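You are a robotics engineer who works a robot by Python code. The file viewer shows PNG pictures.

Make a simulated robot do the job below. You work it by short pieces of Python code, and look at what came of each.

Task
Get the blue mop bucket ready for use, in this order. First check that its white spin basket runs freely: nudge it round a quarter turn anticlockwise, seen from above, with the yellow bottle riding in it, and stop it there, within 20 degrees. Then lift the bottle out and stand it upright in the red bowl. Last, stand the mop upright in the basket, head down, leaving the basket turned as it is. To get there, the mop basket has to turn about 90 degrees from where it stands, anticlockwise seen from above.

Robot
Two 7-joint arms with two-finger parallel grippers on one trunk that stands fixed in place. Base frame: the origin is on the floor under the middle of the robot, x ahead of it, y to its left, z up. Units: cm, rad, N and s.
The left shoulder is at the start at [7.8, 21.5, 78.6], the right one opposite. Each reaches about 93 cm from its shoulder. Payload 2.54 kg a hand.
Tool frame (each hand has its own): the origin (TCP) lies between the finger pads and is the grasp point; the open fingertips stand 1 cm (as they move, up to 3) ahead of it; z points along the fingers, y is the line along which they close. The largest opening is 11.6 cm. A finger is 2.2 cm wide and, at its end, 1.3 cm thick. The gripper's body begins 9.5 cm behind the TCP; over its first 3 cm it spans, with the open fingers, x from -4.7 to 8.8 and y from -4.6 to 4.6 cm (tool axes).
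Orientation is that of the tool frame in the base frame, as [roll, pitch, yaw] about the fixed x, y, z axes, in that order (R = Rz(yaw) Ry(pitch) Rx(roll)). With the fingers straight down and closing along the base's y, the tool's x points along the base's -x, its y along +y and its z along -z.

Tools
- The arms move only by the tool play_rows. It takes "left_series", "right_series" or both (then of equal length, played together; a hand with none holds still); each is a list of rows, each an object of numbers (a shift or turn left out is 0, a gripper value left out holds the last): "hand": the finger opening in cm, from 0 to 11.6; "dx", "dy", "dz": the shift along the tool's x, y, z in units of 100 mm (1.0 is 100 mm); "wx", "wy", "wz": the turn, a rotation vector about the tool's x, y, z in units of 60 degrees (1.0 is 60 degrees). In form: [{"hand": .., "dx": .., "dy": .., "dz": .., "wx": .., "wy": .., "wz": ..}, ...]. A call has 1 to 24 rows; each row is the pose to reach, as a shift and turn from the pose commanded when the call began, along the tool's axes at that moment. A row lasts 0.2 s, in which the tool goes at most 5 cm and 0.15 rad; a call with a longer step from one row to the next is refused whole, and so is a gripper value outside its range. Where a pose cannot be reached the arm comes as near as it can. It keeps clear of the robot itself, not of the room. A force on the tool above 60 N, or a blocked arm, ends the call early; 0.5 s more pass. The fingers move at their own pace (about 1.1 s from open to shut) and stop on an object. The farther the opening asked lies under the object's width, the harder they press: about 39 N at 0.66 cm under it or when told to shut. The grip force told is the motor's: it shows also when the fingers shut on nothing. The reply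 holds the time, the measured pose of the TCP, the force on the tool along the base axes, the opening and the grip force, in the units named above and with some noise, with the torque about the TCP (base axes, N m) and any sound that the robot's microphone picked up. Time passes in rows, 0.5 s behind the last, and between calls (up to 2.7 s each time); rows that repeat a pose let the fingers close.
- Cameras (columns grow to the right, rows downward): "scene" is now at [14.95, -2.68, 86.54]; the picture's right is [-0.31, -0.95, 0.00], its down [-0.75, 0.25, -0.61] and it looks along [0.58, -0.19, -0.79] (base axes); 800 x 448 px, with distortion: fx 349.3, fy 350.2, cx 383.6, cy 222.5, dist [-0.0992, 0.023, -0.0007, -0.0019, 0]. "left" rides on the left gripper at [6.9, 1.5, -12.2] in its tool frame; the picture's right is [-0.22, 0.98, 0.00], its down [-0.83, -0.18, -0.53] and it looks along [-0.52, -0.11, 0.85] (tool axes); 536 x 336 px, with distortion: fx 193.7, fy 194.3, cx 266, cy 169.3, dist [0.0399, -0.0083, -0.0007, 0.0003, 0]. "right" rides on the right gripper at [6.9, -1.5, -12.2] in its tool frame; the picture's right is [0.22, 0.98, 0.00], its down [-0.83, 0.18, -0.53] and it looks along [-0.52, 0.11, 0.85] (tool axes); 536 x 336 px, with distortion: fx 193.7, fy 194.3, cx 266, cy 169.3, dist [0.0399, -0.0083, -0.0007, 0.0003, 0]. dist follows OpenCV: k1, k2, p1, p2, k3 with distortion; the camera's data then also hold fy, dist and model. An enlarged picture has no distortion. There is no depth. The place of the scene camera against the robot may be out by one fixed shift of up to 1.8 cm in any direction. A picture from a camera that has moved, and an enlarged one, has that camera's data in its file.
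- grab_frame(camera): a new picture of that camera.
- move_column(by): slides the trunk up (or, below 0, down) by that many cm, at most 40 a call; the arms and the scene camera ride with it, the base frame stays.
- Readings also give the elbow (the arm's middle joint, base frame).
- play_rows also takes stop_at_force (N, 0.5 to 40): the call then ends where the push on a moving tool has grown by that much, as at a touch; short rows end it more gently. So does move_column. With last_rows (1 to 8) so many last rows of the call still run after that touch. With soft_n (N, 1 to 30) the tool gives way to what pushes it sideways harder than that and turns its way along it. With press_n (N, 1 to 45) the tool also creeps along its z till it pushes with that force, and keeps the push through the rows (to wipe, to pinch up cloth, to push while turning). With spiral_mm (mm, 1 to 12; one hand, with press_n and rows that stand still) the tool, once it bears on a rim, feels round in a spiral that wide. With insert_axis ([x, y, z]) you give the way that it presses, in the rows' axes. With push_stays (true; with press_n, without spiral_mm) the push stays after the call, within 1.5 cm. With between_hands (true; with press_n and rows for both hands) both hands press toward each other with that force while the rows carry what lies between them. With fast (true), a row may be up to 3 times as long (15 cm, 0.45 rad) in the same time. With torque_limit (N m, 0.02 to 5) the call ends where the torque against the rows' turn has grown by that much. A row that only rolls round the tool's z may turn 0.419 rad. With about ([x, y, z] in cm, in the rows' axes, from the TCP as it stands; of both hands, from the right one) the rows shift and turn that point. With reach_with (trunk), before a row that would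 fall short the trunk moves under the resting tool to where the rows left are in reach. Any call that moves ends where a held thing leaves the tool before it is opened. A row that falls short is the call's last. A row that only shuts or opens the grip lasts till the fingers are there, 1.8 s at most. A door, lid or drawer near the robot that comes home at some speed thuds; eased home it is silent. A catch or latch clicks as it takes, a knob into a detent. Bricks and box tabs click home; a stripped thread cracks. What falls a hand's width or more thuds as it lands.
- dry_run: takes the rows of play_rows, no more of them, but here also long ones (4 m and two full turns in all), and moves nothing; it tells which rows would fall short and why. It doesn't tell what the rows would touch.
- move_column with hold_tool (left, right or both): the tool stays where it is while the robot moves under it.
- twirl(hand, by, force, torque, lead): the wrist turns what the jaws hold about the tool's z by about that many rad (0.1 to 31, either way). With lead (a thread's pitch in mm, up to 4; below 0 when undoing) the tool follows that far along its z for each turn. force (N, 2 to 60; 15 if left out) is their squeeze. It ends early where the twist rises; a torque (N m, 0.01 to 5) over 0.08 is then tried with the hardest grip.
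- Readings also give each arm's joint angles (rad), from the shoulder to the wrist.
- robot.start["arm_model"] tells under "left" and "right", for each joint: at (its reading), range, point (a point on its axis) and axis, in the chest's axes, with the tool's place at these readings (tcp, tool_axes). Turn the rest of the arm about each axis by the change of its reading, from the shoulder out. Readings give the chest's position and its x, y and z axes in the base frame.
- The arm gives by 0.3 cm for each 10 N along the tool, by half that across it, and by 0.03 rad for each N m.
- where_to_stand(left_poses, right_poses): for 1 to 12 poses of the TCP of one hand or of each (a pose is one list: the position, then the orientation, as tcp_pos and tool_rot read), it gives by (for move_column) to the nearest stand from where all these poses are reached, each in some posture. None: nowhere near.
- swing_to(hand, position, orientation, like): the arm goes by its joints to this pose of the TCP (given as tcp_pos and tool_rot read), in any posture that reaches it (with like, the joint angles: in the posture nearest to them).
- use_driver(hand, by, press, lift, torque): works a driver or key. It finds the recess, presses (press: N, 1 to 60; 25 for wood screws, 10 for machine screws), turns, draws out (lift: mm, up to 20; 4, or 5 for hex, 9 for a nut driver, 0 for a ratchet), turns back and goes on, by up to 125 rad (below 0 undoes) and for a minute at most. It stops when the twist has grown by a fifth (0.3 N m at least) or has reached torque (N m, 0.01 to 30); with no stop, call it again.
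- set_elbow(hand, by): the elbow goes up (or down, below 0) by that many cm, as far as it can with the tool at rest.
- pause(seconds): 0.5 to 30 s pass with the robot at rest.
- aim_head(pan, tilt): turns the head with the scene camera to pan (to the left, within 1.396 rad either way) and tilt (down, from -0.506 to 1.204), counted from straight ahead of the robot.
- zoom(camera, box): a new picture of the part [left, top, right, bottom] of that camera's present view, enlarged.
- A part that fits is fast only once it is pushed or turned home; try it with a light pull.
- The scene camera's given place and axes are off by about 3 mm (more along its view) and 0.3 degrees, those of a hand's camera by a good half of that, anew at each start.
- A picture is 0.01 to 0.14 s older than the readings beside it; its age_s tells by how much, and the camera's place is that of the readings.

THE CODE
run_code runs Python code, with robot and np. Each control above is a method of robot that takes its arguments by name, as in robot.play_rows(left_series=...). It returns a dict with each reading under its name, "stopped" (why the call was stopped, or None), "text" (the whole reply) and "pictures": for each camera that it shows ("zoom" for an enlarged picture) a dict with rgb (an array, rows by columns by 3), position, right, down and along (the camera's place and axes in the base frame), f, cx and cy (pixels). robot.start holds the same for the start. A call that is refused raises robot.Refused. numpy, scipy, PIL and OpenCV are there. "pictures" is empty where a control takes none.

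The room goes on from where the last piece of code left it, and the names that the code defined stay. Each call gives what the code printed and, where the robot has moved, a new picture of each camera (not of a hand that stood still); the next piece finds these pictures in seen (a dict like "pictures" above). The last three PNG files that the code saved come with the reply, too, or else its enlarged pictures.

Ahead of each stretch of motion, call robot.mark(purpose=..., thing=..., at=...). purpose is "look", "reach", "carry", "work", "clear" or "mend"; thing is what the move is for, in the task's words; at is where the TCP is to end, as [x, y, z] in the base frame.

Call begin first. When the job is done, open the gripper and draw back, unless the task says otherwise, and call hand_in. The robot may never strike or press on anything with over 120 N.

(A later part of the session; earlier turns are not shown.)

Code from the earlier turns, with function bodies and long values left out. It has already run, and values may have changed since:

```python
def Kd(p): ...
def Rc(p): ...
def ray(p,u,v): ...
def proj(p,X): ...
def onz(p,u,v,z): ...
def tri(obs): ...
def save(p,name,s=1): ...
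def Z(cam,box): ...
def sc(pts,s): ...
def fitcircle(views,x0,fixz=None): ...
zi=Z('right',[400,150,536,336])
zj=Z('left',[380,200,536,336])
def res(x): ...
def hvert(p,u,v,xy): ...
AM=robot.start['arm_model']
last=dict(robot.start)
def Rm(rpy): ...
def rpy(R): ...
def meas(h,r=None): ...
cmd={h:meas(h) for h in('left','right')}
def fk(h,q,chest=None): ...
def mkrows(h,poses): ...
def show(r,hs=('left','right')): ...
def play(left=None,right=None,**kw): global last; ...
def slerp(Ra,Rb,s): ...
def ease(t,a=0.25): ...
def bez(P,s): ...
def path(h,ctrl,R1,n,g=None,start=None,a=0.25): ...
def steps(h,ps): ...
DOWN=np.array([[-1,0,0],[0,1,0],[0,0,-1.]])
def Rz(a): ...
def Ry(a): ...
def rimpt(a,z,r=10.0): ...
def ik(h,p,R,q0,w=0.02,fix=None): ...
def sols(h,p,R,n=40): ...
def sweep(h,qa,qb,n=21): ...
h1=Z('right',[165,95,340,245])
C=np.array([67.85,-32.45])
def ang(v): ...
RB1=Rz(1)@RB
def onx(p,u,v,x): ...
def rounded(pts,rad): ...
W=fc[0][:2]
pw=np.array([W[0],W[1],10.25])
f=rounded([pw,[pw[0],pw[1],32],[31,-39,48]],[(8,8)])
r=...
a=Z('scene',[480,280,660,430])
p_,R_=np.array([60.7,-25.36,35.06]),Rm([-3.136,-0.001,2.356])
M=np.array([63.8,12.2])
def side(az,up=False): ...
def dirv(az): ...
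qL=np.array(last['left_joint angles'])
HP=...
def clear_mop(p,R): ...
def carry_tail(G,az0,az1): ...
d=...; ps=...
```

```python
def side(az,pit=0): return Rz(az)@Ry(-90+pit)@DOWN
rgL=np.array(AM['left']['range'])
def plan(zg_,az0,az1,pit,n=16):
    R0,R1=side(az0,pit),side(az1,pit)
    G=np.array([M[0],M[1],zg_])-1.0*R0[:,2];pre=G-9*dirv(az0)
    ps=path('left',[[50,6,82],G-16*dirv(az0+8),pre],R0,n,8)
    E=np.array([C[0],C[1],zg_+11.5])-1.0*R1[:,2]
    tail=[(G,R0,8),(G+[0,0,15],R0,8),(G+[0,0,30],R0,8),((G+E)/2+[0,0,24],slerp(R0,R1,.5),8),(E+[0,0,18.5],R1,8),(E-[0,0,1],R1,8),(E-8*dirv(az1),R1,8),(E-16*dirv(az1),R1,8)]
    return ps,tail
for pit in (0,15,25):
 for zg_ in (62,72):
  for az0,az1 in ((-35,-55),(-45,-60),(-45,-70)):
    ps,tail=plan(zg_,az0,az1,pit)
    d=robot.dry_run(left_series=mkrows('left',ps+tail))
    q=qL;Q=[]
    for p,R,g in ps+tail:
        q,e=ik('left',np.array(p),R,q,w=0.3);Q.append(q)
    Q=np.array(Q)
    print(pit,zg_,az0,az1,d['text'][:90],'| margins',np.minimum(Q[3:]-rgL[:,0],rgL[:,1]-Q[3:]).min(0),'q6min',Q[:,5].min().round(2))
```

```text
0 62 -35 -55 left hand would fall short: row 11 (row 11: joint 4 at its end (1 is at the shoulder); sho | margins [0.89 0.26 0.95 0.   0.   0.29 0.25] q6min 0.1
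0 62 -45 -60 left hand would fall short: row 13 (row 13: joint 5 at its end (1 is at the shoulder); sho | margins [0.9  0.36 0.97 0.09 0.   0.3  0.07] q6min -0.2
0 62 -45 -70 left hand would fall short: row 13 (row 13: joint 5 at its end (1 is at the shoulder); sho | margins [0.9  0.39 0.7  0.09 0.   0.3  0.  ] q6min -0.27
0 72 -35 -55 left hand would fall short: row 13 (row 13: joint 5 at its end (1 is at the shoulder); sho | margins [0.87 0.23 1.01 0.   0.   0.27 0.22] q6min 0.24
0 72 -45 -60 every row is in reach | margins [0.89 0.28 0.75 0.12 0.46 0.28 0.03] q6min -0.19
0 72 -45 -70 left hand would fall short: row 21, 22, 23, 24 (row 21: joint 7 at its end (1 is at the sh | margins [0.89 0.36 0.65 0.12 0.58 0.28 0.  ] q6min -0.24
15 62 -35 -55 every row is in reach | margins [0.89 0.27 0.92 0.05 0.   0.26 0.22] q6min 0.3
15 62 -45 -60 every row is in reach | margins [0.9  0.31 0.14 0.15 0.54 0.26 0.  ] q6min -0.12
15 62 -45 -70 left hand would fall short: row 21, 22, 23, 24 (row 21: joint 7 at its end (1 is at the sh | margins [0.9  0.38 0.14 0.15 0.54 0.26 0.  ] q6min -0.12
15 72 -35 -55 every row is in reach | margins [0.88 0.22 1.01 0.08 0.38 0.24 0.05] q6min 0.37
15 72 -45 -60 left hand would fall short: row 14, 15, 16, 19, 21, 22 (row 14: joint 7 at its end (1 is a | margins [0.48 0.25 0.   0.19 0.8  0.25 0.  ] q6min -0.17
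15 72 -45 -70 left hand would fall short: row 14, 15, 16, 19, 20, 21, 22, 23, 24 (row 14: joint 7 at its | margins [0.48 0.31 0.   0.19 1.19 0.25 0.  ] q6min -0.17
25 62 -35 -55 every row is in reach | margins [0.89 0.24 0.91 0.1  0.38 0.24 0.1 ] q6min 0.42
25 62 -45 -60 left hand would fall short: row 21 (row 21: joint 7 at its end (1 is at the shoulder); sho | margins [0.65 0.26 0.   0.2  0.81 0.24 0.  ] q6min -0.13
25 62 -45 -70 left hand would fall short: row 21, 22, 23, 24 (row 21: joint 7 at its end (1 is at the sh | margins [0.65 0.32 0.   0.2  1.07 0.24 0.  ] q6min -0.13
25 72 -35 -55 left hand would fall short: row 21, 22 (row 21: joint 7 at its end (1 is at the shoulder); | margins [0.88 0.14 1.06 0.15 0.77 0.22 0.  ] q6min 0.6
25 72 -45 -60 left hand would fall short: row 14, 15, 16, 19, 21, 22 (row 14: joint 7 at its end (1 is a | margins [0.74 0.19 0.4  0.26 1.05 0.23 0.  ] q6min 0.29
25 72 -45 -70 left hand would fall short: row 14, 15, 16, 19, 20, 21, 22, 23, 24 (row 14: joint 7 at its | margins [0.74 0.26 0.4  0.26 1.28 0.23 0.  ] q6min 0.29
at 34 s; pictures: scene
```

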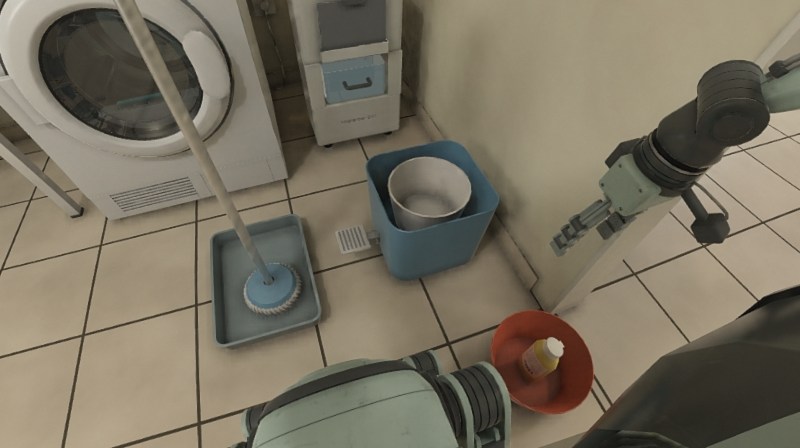

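```python
for pit in (18,25,32):
 for zg_ in (60,68):
  for az0,az1 in ((-22,-42),(-30,-42),(-30,-50)):
    ps,tail=plan(zg_,az0,az1,pit)
    d=robot.dry_run(left_series=mkrows('left',ps+tail))
    q=qL;Q=[]
    for p,R,g in ps+tail:
        q,e=ik('left',np.array(p),R,q,w=0.3);Q.append(q)
    Q=np.array(Q)
    print(pit,zg_,az0,az1,d['text'][:80],'| margins',np.minimum(Q[3:]-rgL[:,0],rgL[:,1]-Q[3:]).min(0),'q6min',Q[:,5].min().round(2),round(min(clear_mop(p,R) for p,R,g in ps),1))
```

```text
18 60 -22 -42 left hand would fall short: row 11, 12, 13, 14 (row 11: joint 4 at its end (1 is | margins [0.88 0.09 0.85 0.   0.   0.24 0.36] q6min 0.84 6.8
18 60 -30 -42 every row is in reach | margins [0.89 0.19 0.88 0.02 0.   0.25 0.4 ] q6min 0.5 6.8
18 60 -30 -50 every row is in reach | margins [0.89 0.22 0.88 0.02 0.   0.25 0.3 ] q6min 0.5 6.8
18 68 -22 -42 left hand would fall short: row 12, 13, 14 (row 12: joint 4 at its end (1 is at  | margins [0.87 0.2  0.91 0.   0.   0.23 0.53] q6min 0.77 6.8
18 68 -30 -42 every row is in reach | margins [0.88 0.21 0.96 0.03 0.16 0.24 0.44] q6min 0.52 6.8
18 68 -30 -50 every row is in reach | margins [0.88 0.24 0.96 0.03 0.16 0.24 0.29] q6min 0.52 6.8
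25 60 -22 -42 every row is in reach | margins [0.89 0.17 0.82 0.   0.   0.23 0.47] q6min 0.84 6.8
25 60 -30 -42 every row is in reach | margins [0.89 0.22 0.88 0.05 0.07 0.24 0.46] q6min 0.54 6.8
25 60 -30 -50 every row is in reach | margins [0.89 0.25 0.88 0.05 0.07 0.24 0.32] q6min 0.54 6.8
25 68 -22 -42 every row is in reach | margins [0.87 0.12 0.93 0.02 0.28 0.22 0.35] q6min 0.8 6.8
25 68 -30 -42 every row is in reach | margins [0.88 0.13 0.97 0.07 0.46 0.22 0.35] q6min 0.63 6.8
25 68 -30 -50 every row is in reach | margins [0.88 0.15 0.97 0.07 0.46 0.22 0.12] q6min 0.63 6.8
32 60 -22 -42 every row is in reach | margins [0.89 0.14 0.84 0.05 0.2  0.22 0.38] q6min 0.8 6.8
32 60 -30 -42 every row is in reach | margins [0.89 0.14 0.89 0.09 0.39 0.22 0.39] q6min 0.64 6.8
32 60 -30 -50 every row is in reach | margins [0.89 0.17 0.89 0.09 0.39 0.22 0.16] q6min 0.64 6.8
32 68 -22 -42 every row is in reach | margins [0.83 0.   0.96 0.07 0.54 0.2  0.14] q6min 0.82 6.8
32 68 -30 -42 every row is in reach | margins [0.83 0.   0.98 0.13 0.7  0.21 0.14] q6min 0.76 6.8
32 68 -30 -50 left hand would fall short: row 21 (row 21: joint 7 at its end (1 is at the shou | margins [0.88 0.06 1.   0.13 0.7  0.21 0.  ] q6min 0.76 6.8
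at 34 s; pictures: scene
```

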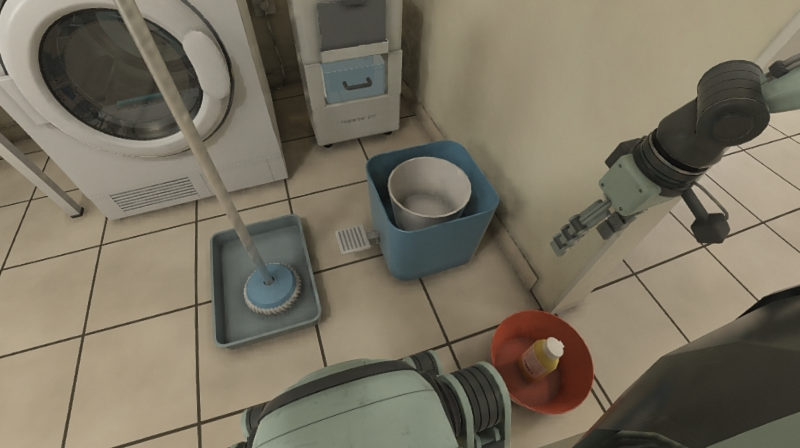

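```python
ZG,AZ0,AZ1,PIT=68,-30,-42,22
ps,tail=plan(ZG,AZ0,AZ1,PIT)
d=robot.dry_run(left_series=mkrows('left',ps+tail));print(d['text'],steps('left',ps))
if d['text'].startswith('every'):
    robot.mark(purpose='reach',thing='mop',at=[float(x) for x in tail[0][0]])
    r=play(left=ps)
```

```text
every row is in reach (np.float64(2.294536442042437), 0.10710028490967402)
time: 37.7
left_tcp_pos: [55.31, 16.97, 68.32]
left_tool_rot: [-3.135, 1.186, 2.623]
left_wrist_force: [0.8, 0.7, 0.1]
left_moment: [-0.01, -0.02, -0.06]
left_finger_gap: 8.0
left_grip_force: 0.0
left_joint angles: [1.569, 1.377, -1.627, 2.381, -2.505, 0.579, -2.142]
left_elbow: [16.55, 55.41, 78.41]
right_tcp_pos: [31.02, -39.11, 48.02]
right_tool_rot: [-3.139, 0.142, -3.123]
right_wrist_force: [-1.3, -0.7, -0.5]
right_moment: [0.01, -0.01, -0.01]
right_finger_gap: 7.53
right_grip_force: 0.1
right_joint angles: [0.169, 2.07, -0.761, 2.436, 1.367, -0.731, 0.73]
right_elbow: [6.7, -52.8, 94.26]
left joints allow a turn about the tool's z of: [1.222, -6.283]
trunk travel left (down, up): [-2.2, 26.7]
chest position: [4.87, 0.0, 78.62]
chest axes: [[1.0, 0.0, -0.0001], [0.0, 1.0, 0.0001], [0.0001, -0.0001, 1.0]]
head pan, tilt: [-0.318, 0.915]
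at 38 s; pictures: scene, left
```

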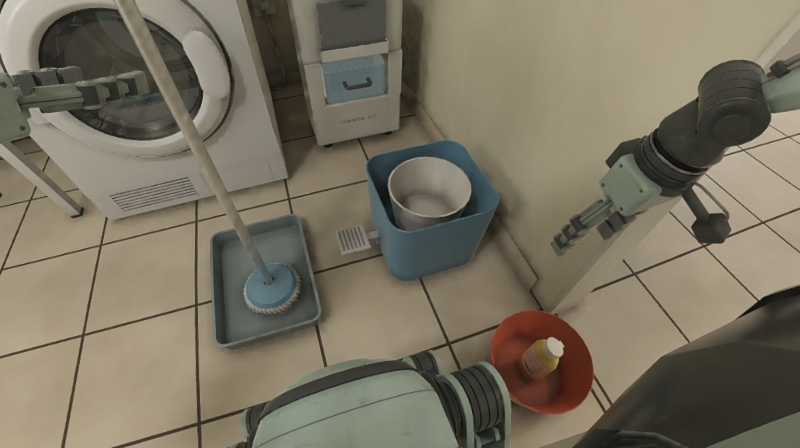

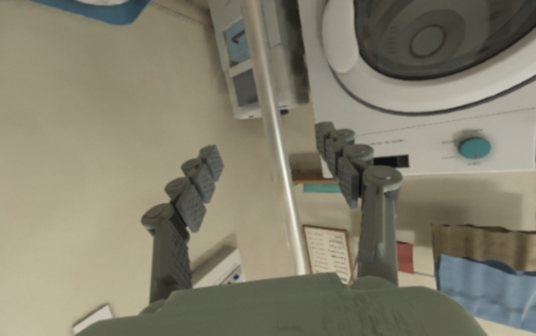

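```python
L1=seen['left']
def ony(p,u,v,y):
    o,r=ray(p,u,v); return o+r*(y-o[1])/r[1]
for pt in [(237,248),(192,285),(243,280),(108,305),(73,328),(112,318),(20,330),(140,300)]: print(pt,ony(L1,*pt,-55))
print(proj(L1,[[67.9,-32.4,z] for z in (80,100,110,120,140)]))
l1=Z('left',[170,20,390,290]);save(l1,'a.png',2)
l2=Z('left',[0,190,260,336]);save(l2['rgb'][::-1,::-1].copy(),'b.png',2)
l3=Z('left',[285,215,375,295]);save(l3['rgb'][::-1,::-1].copy(),'c.png',2)
```

```text
(237, 248) [110.2  -55.   123.93]
(192, 285) [ 81.38 -55.   123.36]
(243, 280) [109.11 -55.   143.21]
(108, 305) [ 55.24 -55.   108.53]
(73, 328) [ 47.22 -55.   108.41]
(112, 318) [ 55.08 -55.   113.18]
(20, 330) [ 39.6  -55.   100.82]
(140, 300) [ 63.03 -55.   113.95]
[[158.57 207.39]
 [177.44 270.58]
 [185.98 299.96]
 [194.05 328.11]
 [209.1  380.93]]
at 38 s; pictures: a.png, b.png, c.png
```

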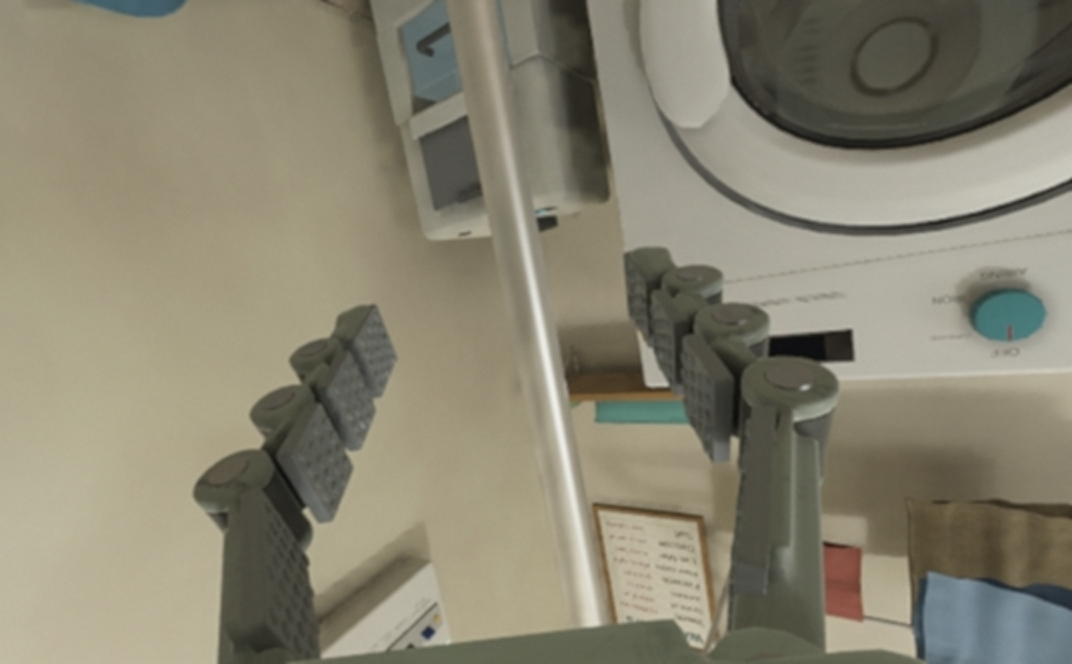

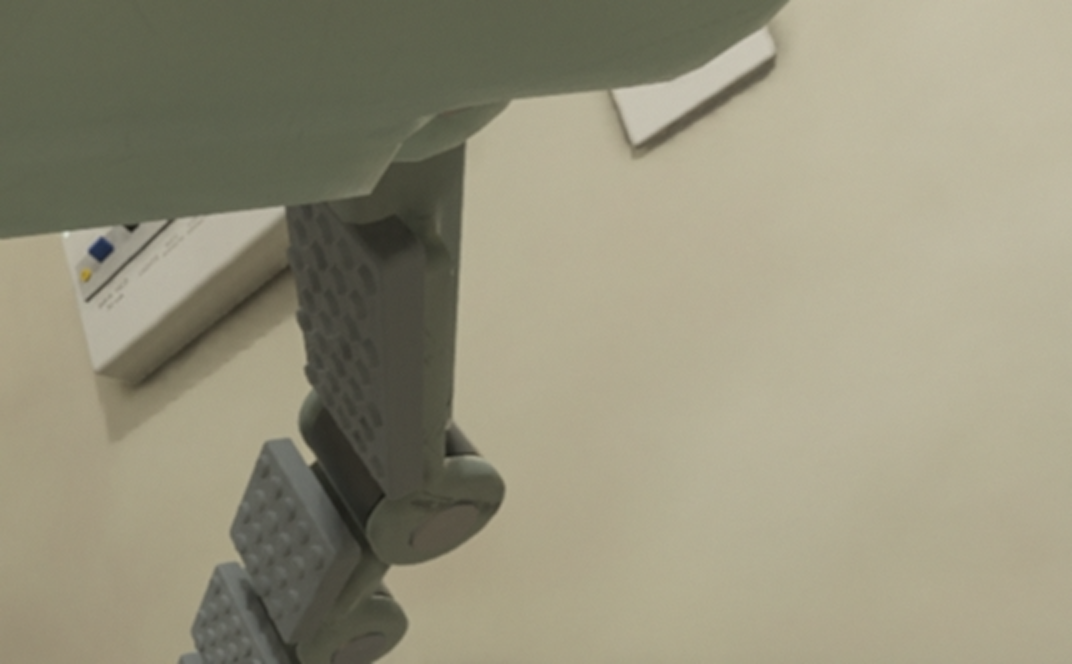

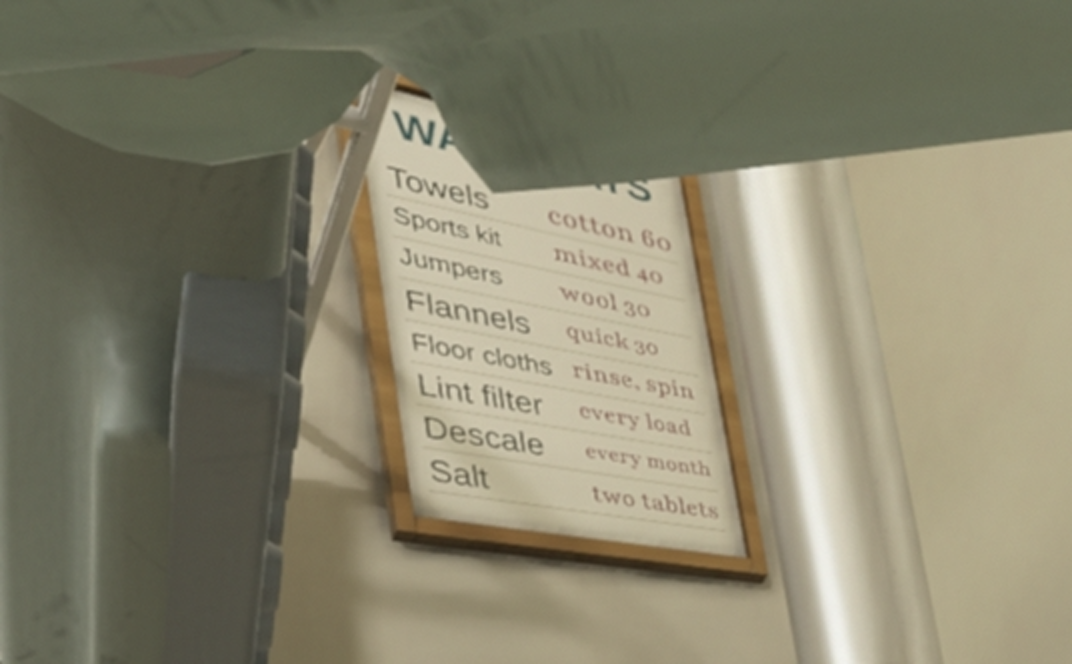

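```python
def az_of(p,u,v):
    o,r=ray(p,u,v);return o[:2],np.arctan2(r[1],r[0])
for pts in ([(446,2),(496,2)],[(487,220),(533,220)],[(571,622),(611,622)]):
    (o,a1),(o,a2)=[az_of(l1,*q) for q in sc(pts,2)]
    D=np.linalg.norm(M-o);am=(a1+a2)/2
    print(o+D*np.array([np.cos(am),np.sin(am)]),'w',D*abs(a2-a1),hvert(l1,*sc(pts,2)[0],M)[2])
s5=Z('scene',[90,0,230,150]);save(s5,'a.png',1.5)
r5=Z('right',[350,150,500,320]);save(r5,'b.png',2)
```

```text
[63.91 12.37] w 2.1484226507958337 53.99474916210614
[63.86 12.29] w 2.1230188017734264 63.38970768903034
[64.   12.51] w 2.1345420116107228 85.0116138699262
at 38 s; pictures: a.png, b.png
```

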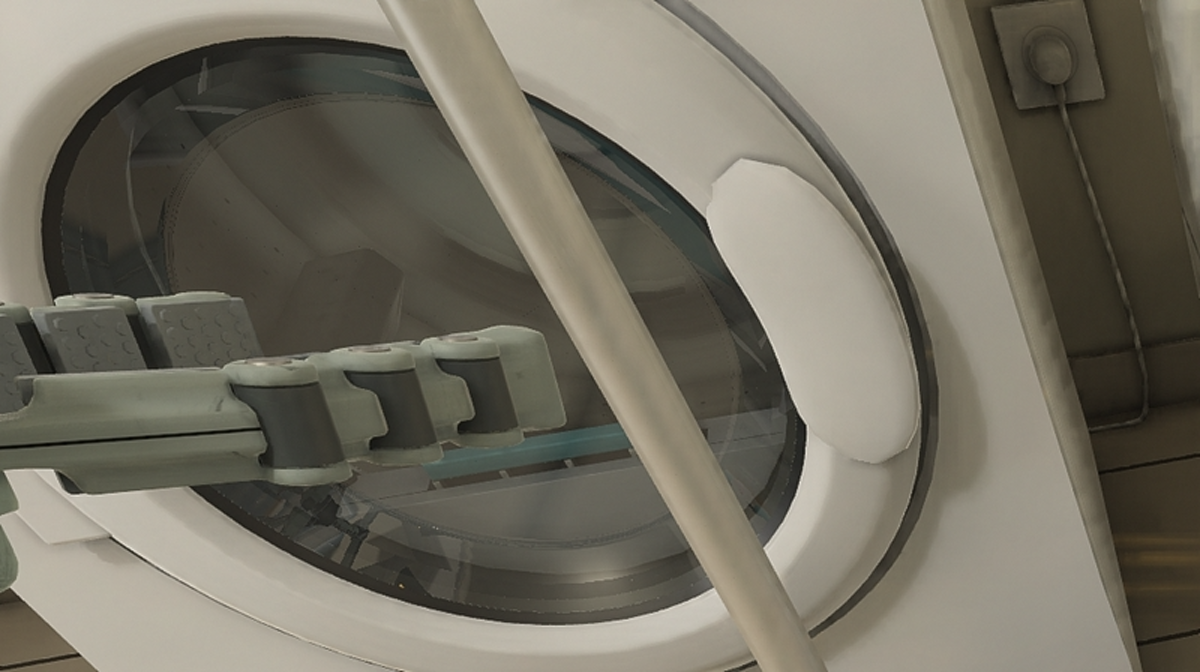

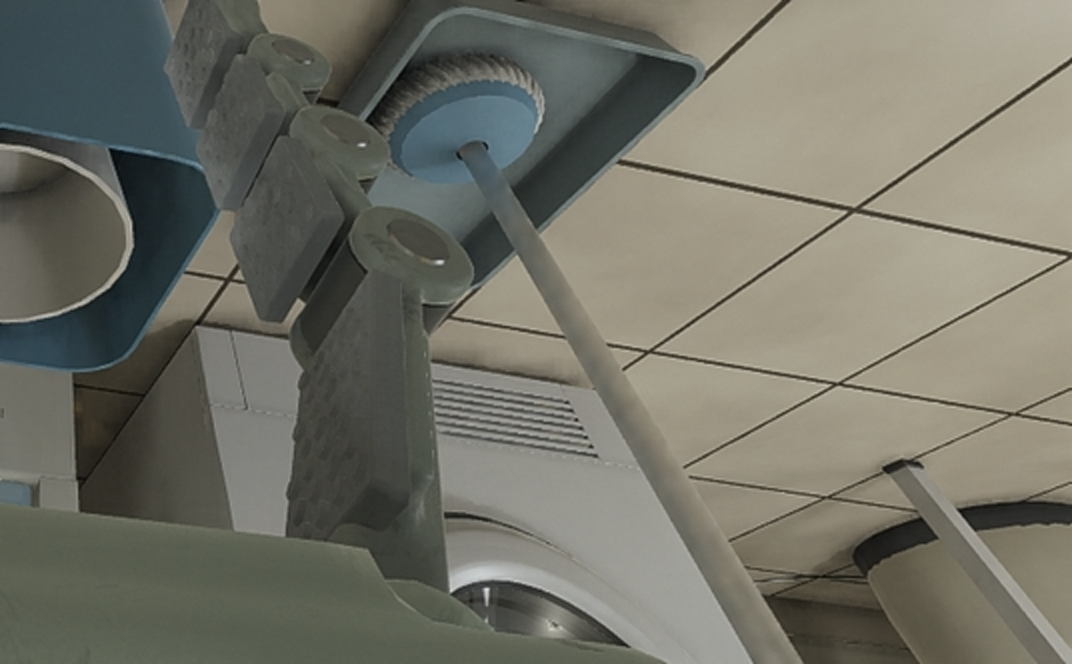

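```python
obs=[(l1,sc([(471,2),(510,220),(591,622)],2),3),(r5,sc([(472,152),(610,385),(774,660)],2),1),(s5,sc([(427,0),(792,668)],1.5),0.5),(zj,sc([(665,395),(312,20)],2),2),(zi,sc([(760,240),(1060,510)],2),1)]
def vfit(obs):
    A=[];b=[];ww=[]
    for p,pts,w in obs:
        for q in pts:
            o,a_=az_of(p,*q);n=np.array([-np.sin(a_),np.cos(a_)]);A.append(n*w);b.append(n@o*w);ww.append(w)
    A=np.array(A);b=np.array(b);x=np.linalg.lstsq(A,b,rcond=None)[0];return x,(A@x-b)/ww
x,e=vfit(obs);print(x,e)
assert np.linalg.norm(x-M)<0.8
M=x
R0=side(AZ0,PIT);G=np.array([M[0],M[1],ZG])-0.9*R0[:,2]
r=play(left=path('left',[G],R0,8,lambda t:8-3.5*t*t,a=0.35))
l4=Z('left',[170,20,390,290]);save(l4,'a.png',2)
s6=Z('scene',[90,0,230,150]);save(s6,'b.png',1.5);print(G)
```

```text
[63.97 12.35] [ 0.02  0.12 -0.15 -0.02 -0.02 -0.06  0.37  0.27 -0.43  0.42  0.18 -0.13]
time: 39.7
left_tcp_pos: [63.43, 12.69, 68.25]
left_tool_rot: [-3.13, 1.185, 2.63]
left_wrist_force: [-1.0, 0.3, -0.3]
left_moment: [0.01, 0.01, 0.0]
left_finger_gap: 4.54
left_grip_force: 0.0
left_joint angles: [1.574, 1.101, -1.625, 2.135, -2.527, 0.6, -2.094]
left_elbow: [25.49, 51.58, 78.45]
right_tcp_pos: [31.02, -39.11, 48.02]
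right_tool_rot: [-3.139, 0.142, -3.123]
right_wrist_force: [-1.0, -0.3, 0.8]
right_moment: [0.01, -0.01, 0.01]
right_finger_gap: 7.53
right_grip_force: 0.1
right_joint angles: [0.168, 2.068, -0.761, 2.436, 1.367, -0.731, 0.73]
right_elbow: [6.7, -52.8, 94.26]
left joints allow a turn about the tool's z of: [1.396, -6.283]
trunk travel left (down, up): [-2.2, 26.7]
chest position: [4.87, 0.0, 78.65]
chest axes: [[1.0, 0.0, 0.0], [0.0, 1.0, 0.0], [0.0, 0.0, 1.0]]
head pan, tilt: [-0.318, 0.915]
[63.25 12.77 68.34]
at 40 s; pictures: scene, left, a.png, b.png
```

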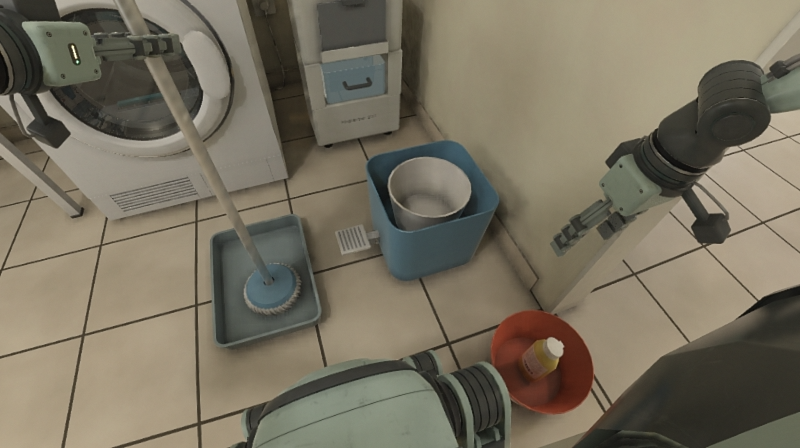

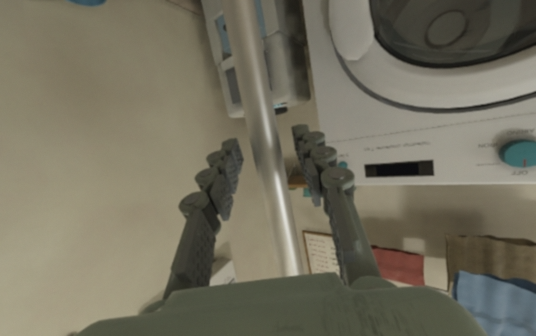

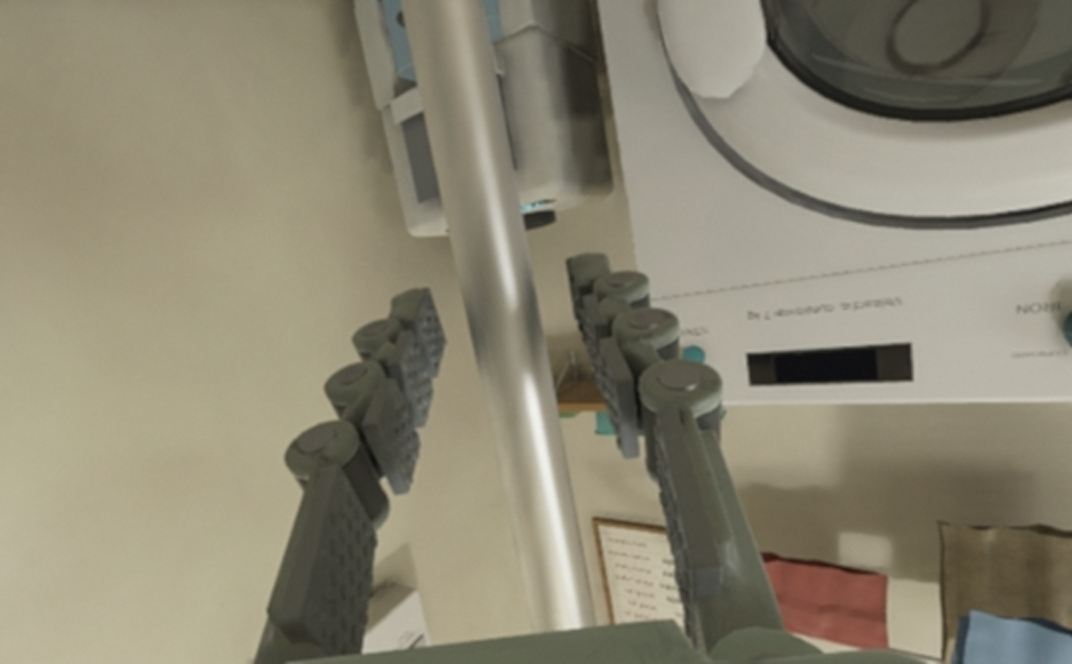

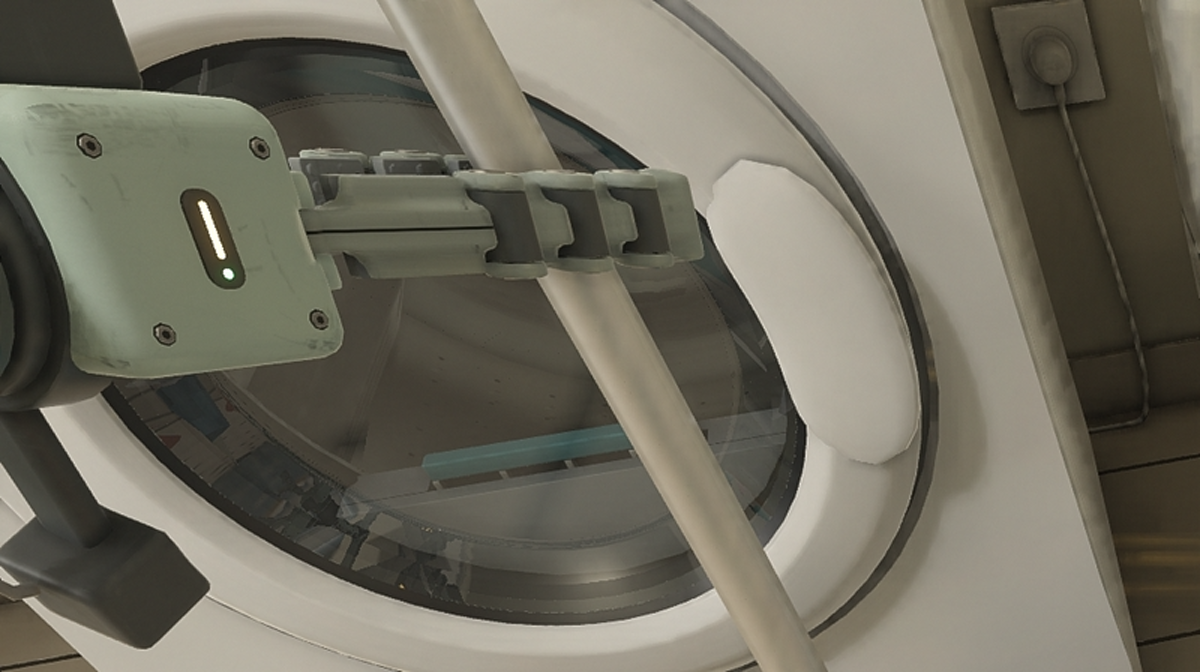

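```python
for pts in ([(406,2),(482,2)],[(448,235),(524,225)],[(531,625),(596,622)]):
    (o,a1),(o,a2)=[az_of(l4,*q) for q in sc(pts,2)]
    D=np.linalg.norm(M-o);am=(a1+a2)/2
    print(o+D*np.array([np.cos(am),np.sin(am)]),'w',2*D*np.sin(abs(a2-a1)/2),D)
p,R=meas('left')
pts=[[x,y,z] for (y,z) in((-3.5,2.3),(-2.27,2.3),(2.27,2.3),(-3.4,-0.2),(3.4,-0.2),(-3.45,-2.7),(3.45,-2.7),(-3.55,-5.2),(3.55,-5.2)) for x in(-1.1,)]
uv=(proj(s6,np.array(pts)@R.T+p)+.5)*1.5-.5
for a_,b_ in zip(pts,uv): print(a_,b_)
print((proj(s6,[[M[0],M[1],z] for z in (56,60,64,68,69,72,74)])+.5)*1.5-.5)
s7=Z('scene',[95,15,195,75]);save(s7,'a.png',1.5)
```

```text
[64.09 12.51] w 2.0127782643827152 14.652747314049332
[64.04 12.44] w 2.225209611192014 14.652747314049332
[64.03 12.43] w 2.1638685847495496 14.652747314049332
[-1.1, -3.5, 2.3] [667.42 179.35]
[-1.1, -2.27, 2.3] [629.77 175.74]
[-1.1, 2.27, 2.3] [493.31 162.66]
[-1.1, -3.4, -0.2] [598.28 179.63]
[-1.1, 3.4, -0.2] [384.28 158.97]
[-1.1, -3.45, -2.7] [526.19 180.44]
[-1.1, 3.45, -2.7] [298.38 158.26]
[-1.1, -3.55, -5.2] [446.88 181.53]
[-1.1, 3.55, -5.2] [200.4 157.3]
[[723.4  560.98]
 [667.23 460.61]
 [602.86 345.6 ]
 [528.37 212.49]
 [507.88 175.88]
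 [441.16  56.66]
 [391.73 -31.67]]
at 40 s; pictures: a.png
```

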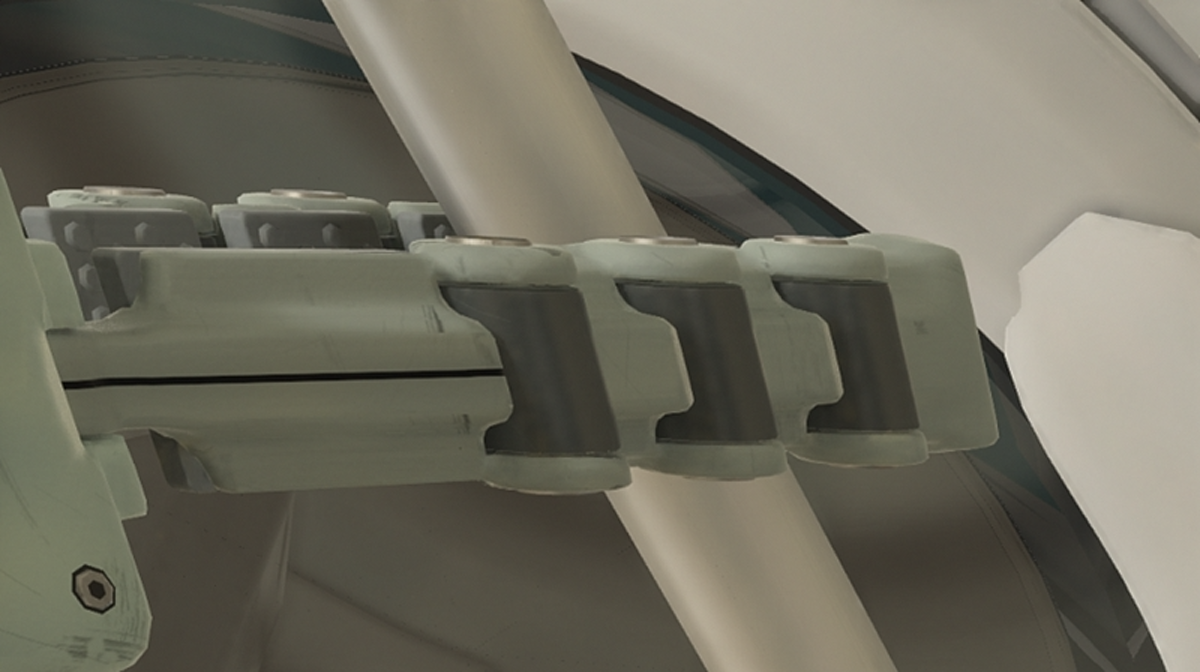

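```python
G2=G-0.55*dirv(AZ0)+0.06*dirv(AZ0+90)
r=play(left=[((G+G2)/2,R0,3.8),(G2,R0,3.1),(G2,R0,2.5),(G2,R0,0)])
l5=Z('left',[170,20,390,290]);save(l5,'a.png',2)
s8=Z('scene',[195,200,340,360]);save(s8,'b.png',1.5)
```

```text
time: 41.6
left_tcp_pos: [63.03, 13.05, 68.29]
left_tool_rot: [-3.132, 1.187, 2.629]
left_wrist_force: [-0.6, 0.2, -0.3]
left_mean force: [0.15, -0.11, -0.11]
left_moment: [-0.01, 0.0, 0.0]
left_finger_gap: 2.17
left_grip_force: 38.4
left_joint angles: [1.576, 1.119, -1.625, 2.149, -2.522, 0.599, -2.1]
left_elbow: [25.11, 52.11, 78.58]
right_tcp_pos: [31.02, -39.11, 48.02]
right_tool_rot: [-3.139, 0.142, -3.123]
right_wrist_force: [0.2, 0.0, 0.8]
right_mean force: [-0.47, -0.06, 0.21]
right_moment: [0.02, -0.01, 0.01]
right_finger_gap: 7.53
right_grip_force: 0.2
right_joint angles: [0.168, 2.068, -0.761, 2.436, 1.367, -0.731, 0.73]
right_elbow: [6.7, -52.8, 94.26]
left joints allow a turn about the tool's z of: [1.396, -6.283]
trunk travel left (down, up): [-2.2, 26.7]
chest position: [4.87, 0.0, 78.65]
chest axes: [[1.0, 0.0, 0.0], [0.0, 1.0, 0.0], [0.0, 0.0, 1.0]]
head pan, tilt: [-0.318, 0.915]
at 42 s; pictures: scene, left, a.png, b.png
```

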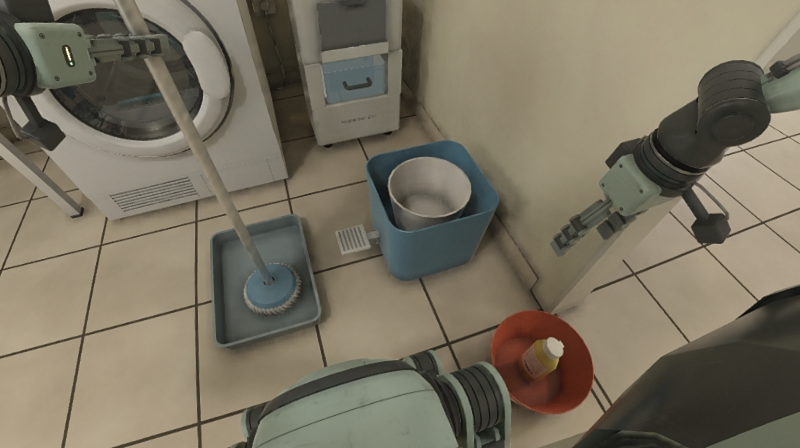

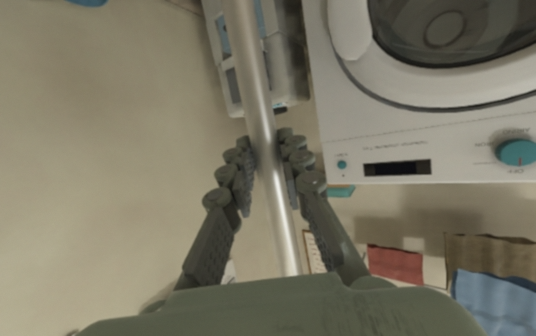

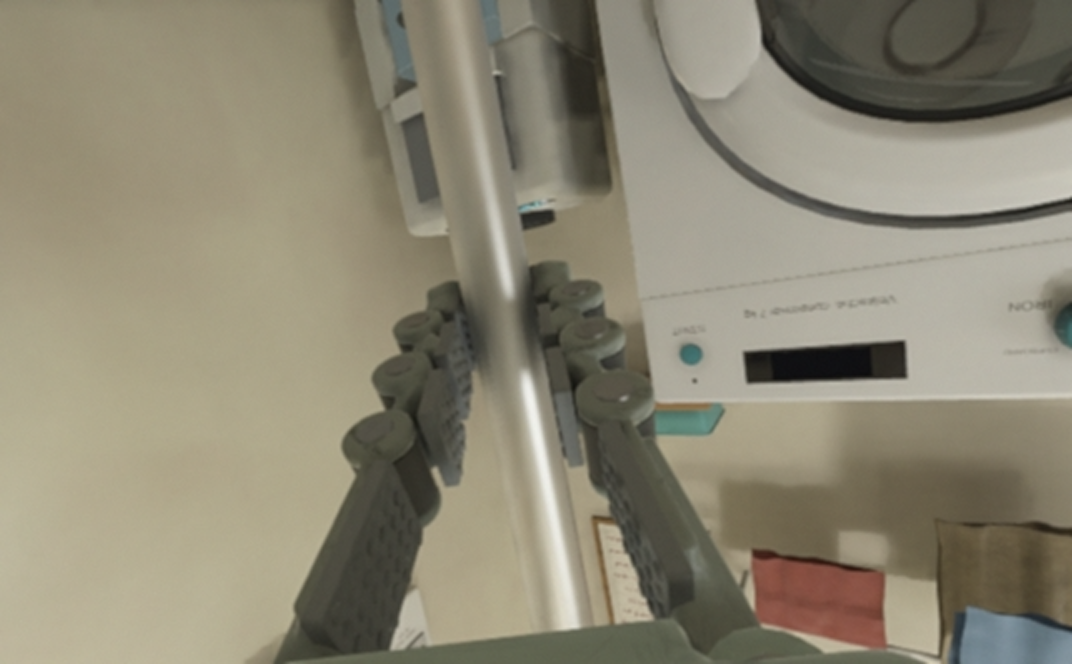

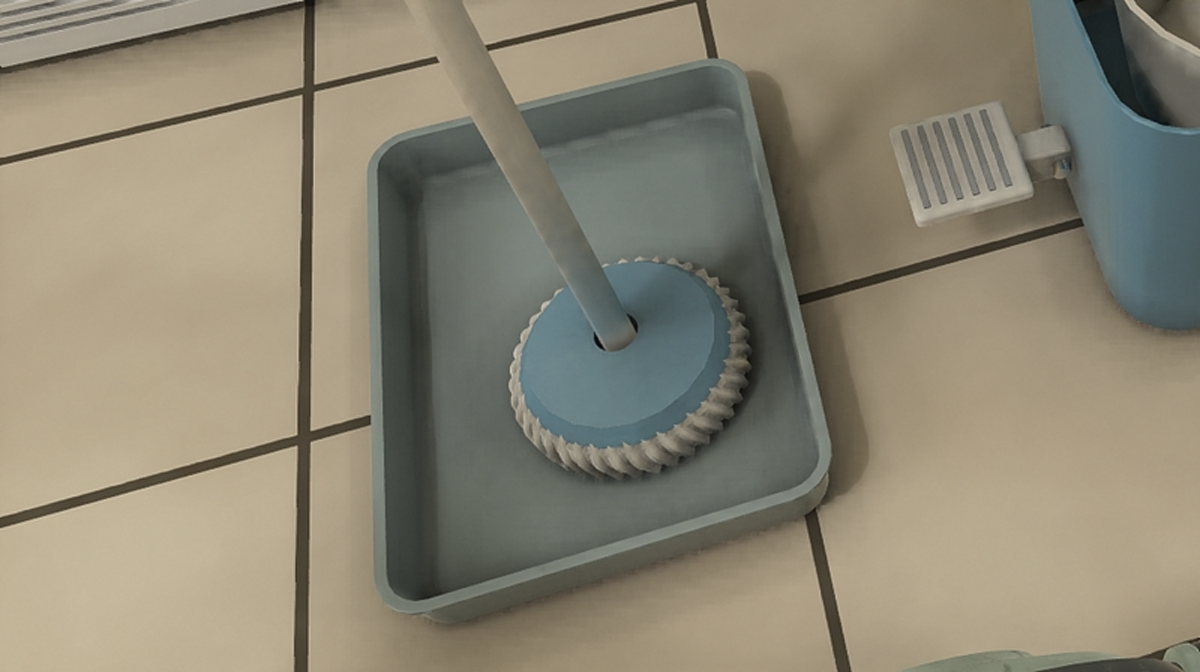

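```python
R1=side(AZ1,PIT)
off=R0.T@(np.array([M[0],M[1],ZG])-G2);print(off)
E=np.array([67.95,-32.43,ZG])-R1@off
LIFT=30.5
mid=G2+(E-G2)*0.25+[0,0,LIFT]
ps=path('left',[G2+[0,0,14],G2+[0,0,28],mid],slerp(R0,R1,0.25),15,a=0.35)
tail=[((mid+E+[0,0,LIFT])/2,slerp(R0,R1,0.62),None),(E+[0,0,LIFT],R1,None),(E+[0,0,20],R1,None),(E+[0,0,10.5],R1,None),(E+[0,0,10.5]-16*dirv(AZ1),R1,None)]
d=robot.dry_run(left_series=mkrows('left',ps+tail));print(d['text'],steps('left',ps))
if d['text'].startswith('every'):
    robot.mark(purpose='carry',thing='mop',at=[float(x) for x in E+[0,0,11.2]])
    r=play(left=ps)
    l6=Z('left',[170,20,390,290]);save(l6,'a.png',2)
```

```text
[-0.21 -0.06  1.41]
every row is in reach (np.float64(3.611908876527484), 0.005370243852290228)
time: 45.2
left_tcp_pos: [63.69, 2.05, 98.83]
left_tool_rot: [-3.134, 1.191, 2.575]
left_wrist_force: [0.8, -0.1, -5.2]
left_moment: [-0.15, -0.23, 0.04]
left_finger_gap: 2.17
left_grip_force: 38.3
left_joint angles: [2.152, 0.681, -1.473, 1.717, -1.714, 0.942, -2.445]
left_elbow: [31.45, 41.85, 94.2]
right_tcp_pos: [31.03, -39.12, 48.01]
right_tool_rot: [-3.139, 0.14, -3.123]
right_wrist_force: [-0.8, 0.4, 0.4]
right_moment: [0.01, 0.03, -0.01]
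right_finger_gap: 7.53
right_grip_force: 0.0
right_joint angles: [0.168, 2.068, -0.761, 2.436, 1.367, -0.731, 0.73]
right_elbow: [6.7, -52.8, 94.26]
left joints allow a turn about the tool's z of: [0.524, -5.585]
trunk travel left (down, up): [-2.2, 26.7]
chest position: [4.89, 0.0, 78.65]
chest axes: [[1.0, 0.0, -0.0005], [0.0, 1.0, 0.0001], [0.0005, -0.0001, 1.0]]
head pan, tilt: [-0.318, 0.915]
at 45 s; pictures: scene, left, a.png
```

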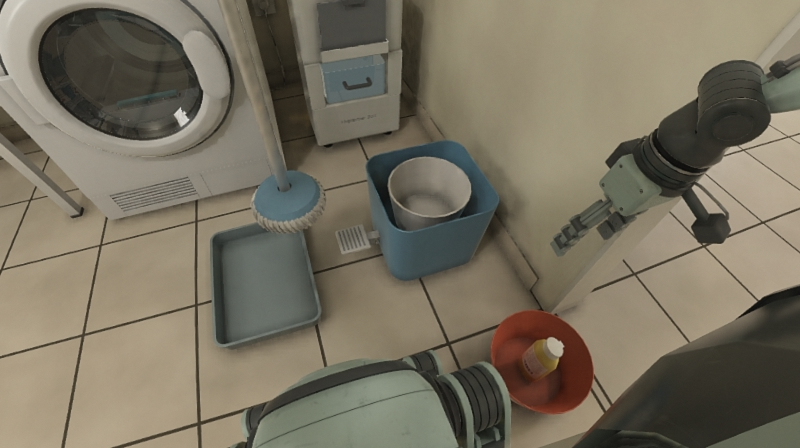

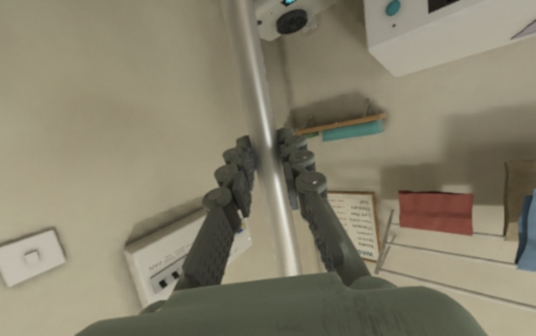

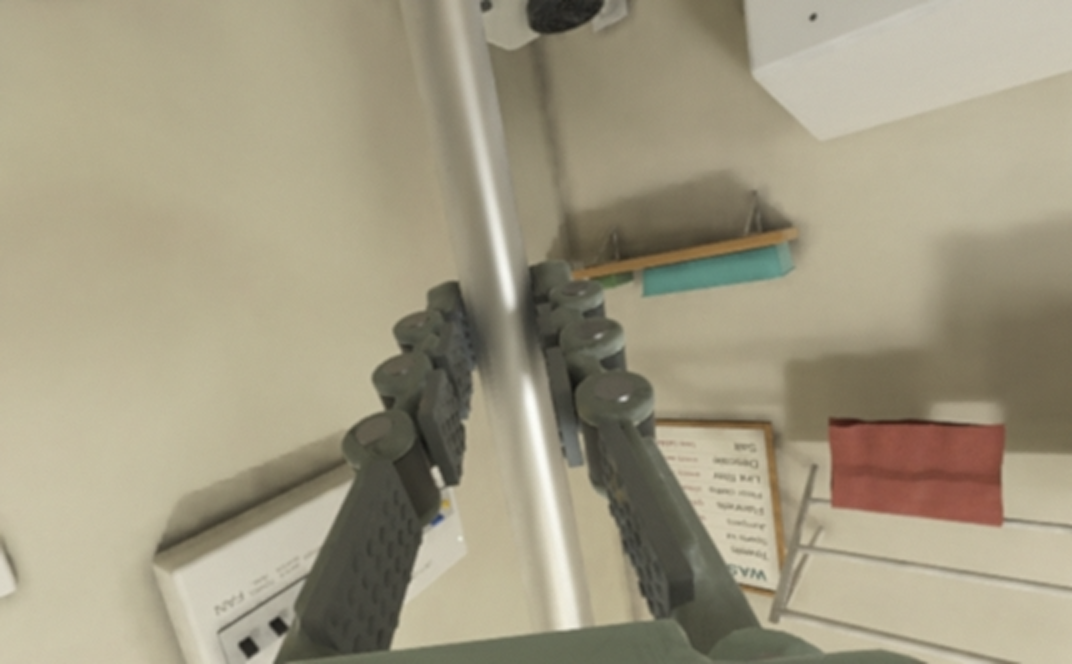

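```python
L2=seen['left'];S2=seen['scene']
print('fuse box wall corner',ony(l6,*sc([(155,558)],2)[0],-55),'front far-bottom',tri([(l1,*sc([(428,633)],2)[0]),(l6,*sc([(437,519)],2)[0])]))
rr_=robot.grab_frame(camera='right')['pictures']['right']
p,R=meas('left');print('hub',hvert(S2,283,185,(p+R@off)[:2]),p+R@off)
ps=path('left',[E+[0,0,LIFT],E+[0,0,LIFT-1.0]],R1,16,a=0.4)
d=robot.dry_run(left_series=mkrows('left',ps+tail[2:]));print(d['text'],steps('left',ps))
if d['text'].startswith('every') and hvert(S2,283,185,(p+R@off)[:2])[2]>36.5:
    r=play(left=ps)
    s9=Z('scene',[365,95,500,235]);save(s9,'a.png',1.5)
    r9=Z('right',[205,160,325,280]);save(r9,'b.png',2)
```

```text
fuse box wall corner [ 65.48 -55.   119.2 ] front far-bottom (array([ 99.48, -47.71, 131.72]), [0.13, 0.13])
hub [64.83  1.18 38.37] [64.82  1.25 98.5 ]
every row is in reach (np.float64(3.5059193710928733), 0.016362461737446855)
time: 49.0
left_tcp_pos: [66.95, -31.39, 97.63]
left_tool_rot: [3.134, 1.177, 2.409]
left_wrist_force: [-0.5, 0.2, -4.7]
left_moment: [0.04, 0.07, -0.03]
left_finger_gap: 2.17
left_grip_force: 39.1
left_joint angles: [2.1, -0.213, -1.47, 0.881, -1.738, 0.831, -2.532]
left_elbow: [36.84, 12.25, 95.65]
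right_tcp_pos: [31.03, -39.12, 48.0]
right_tool_rot: [-3.141, 0.142, -3.123]
right_wrist_force: [-0.2, 0.3, -0.5]
right_moment: [0.02, -0.03, 0.0]
right_finger_gap: 7.53
right_grip_force: 0.1
right_joint angles: [0.169, 2.072, -0.761, 2.438, 1.372, -0.731, 0.728]
right_elbow: [6.7, -52.8, 94.26]
left joints allow a turn about the tool's z of: [0.349, -5.76]
trunk travel left (down, up): [-2.2, 26.7]
chest position: [4.8, -0.1, 78.5]
chest axes: [[1.0, 0.0, -0.0005], [0.0, 1.0, 0.0003], [0.0005, -0.0003, 1.0]]
head pan, tilt: [-0.318, 0.915]
at 49 s; pictures: scene, left, a.png, b.png
```

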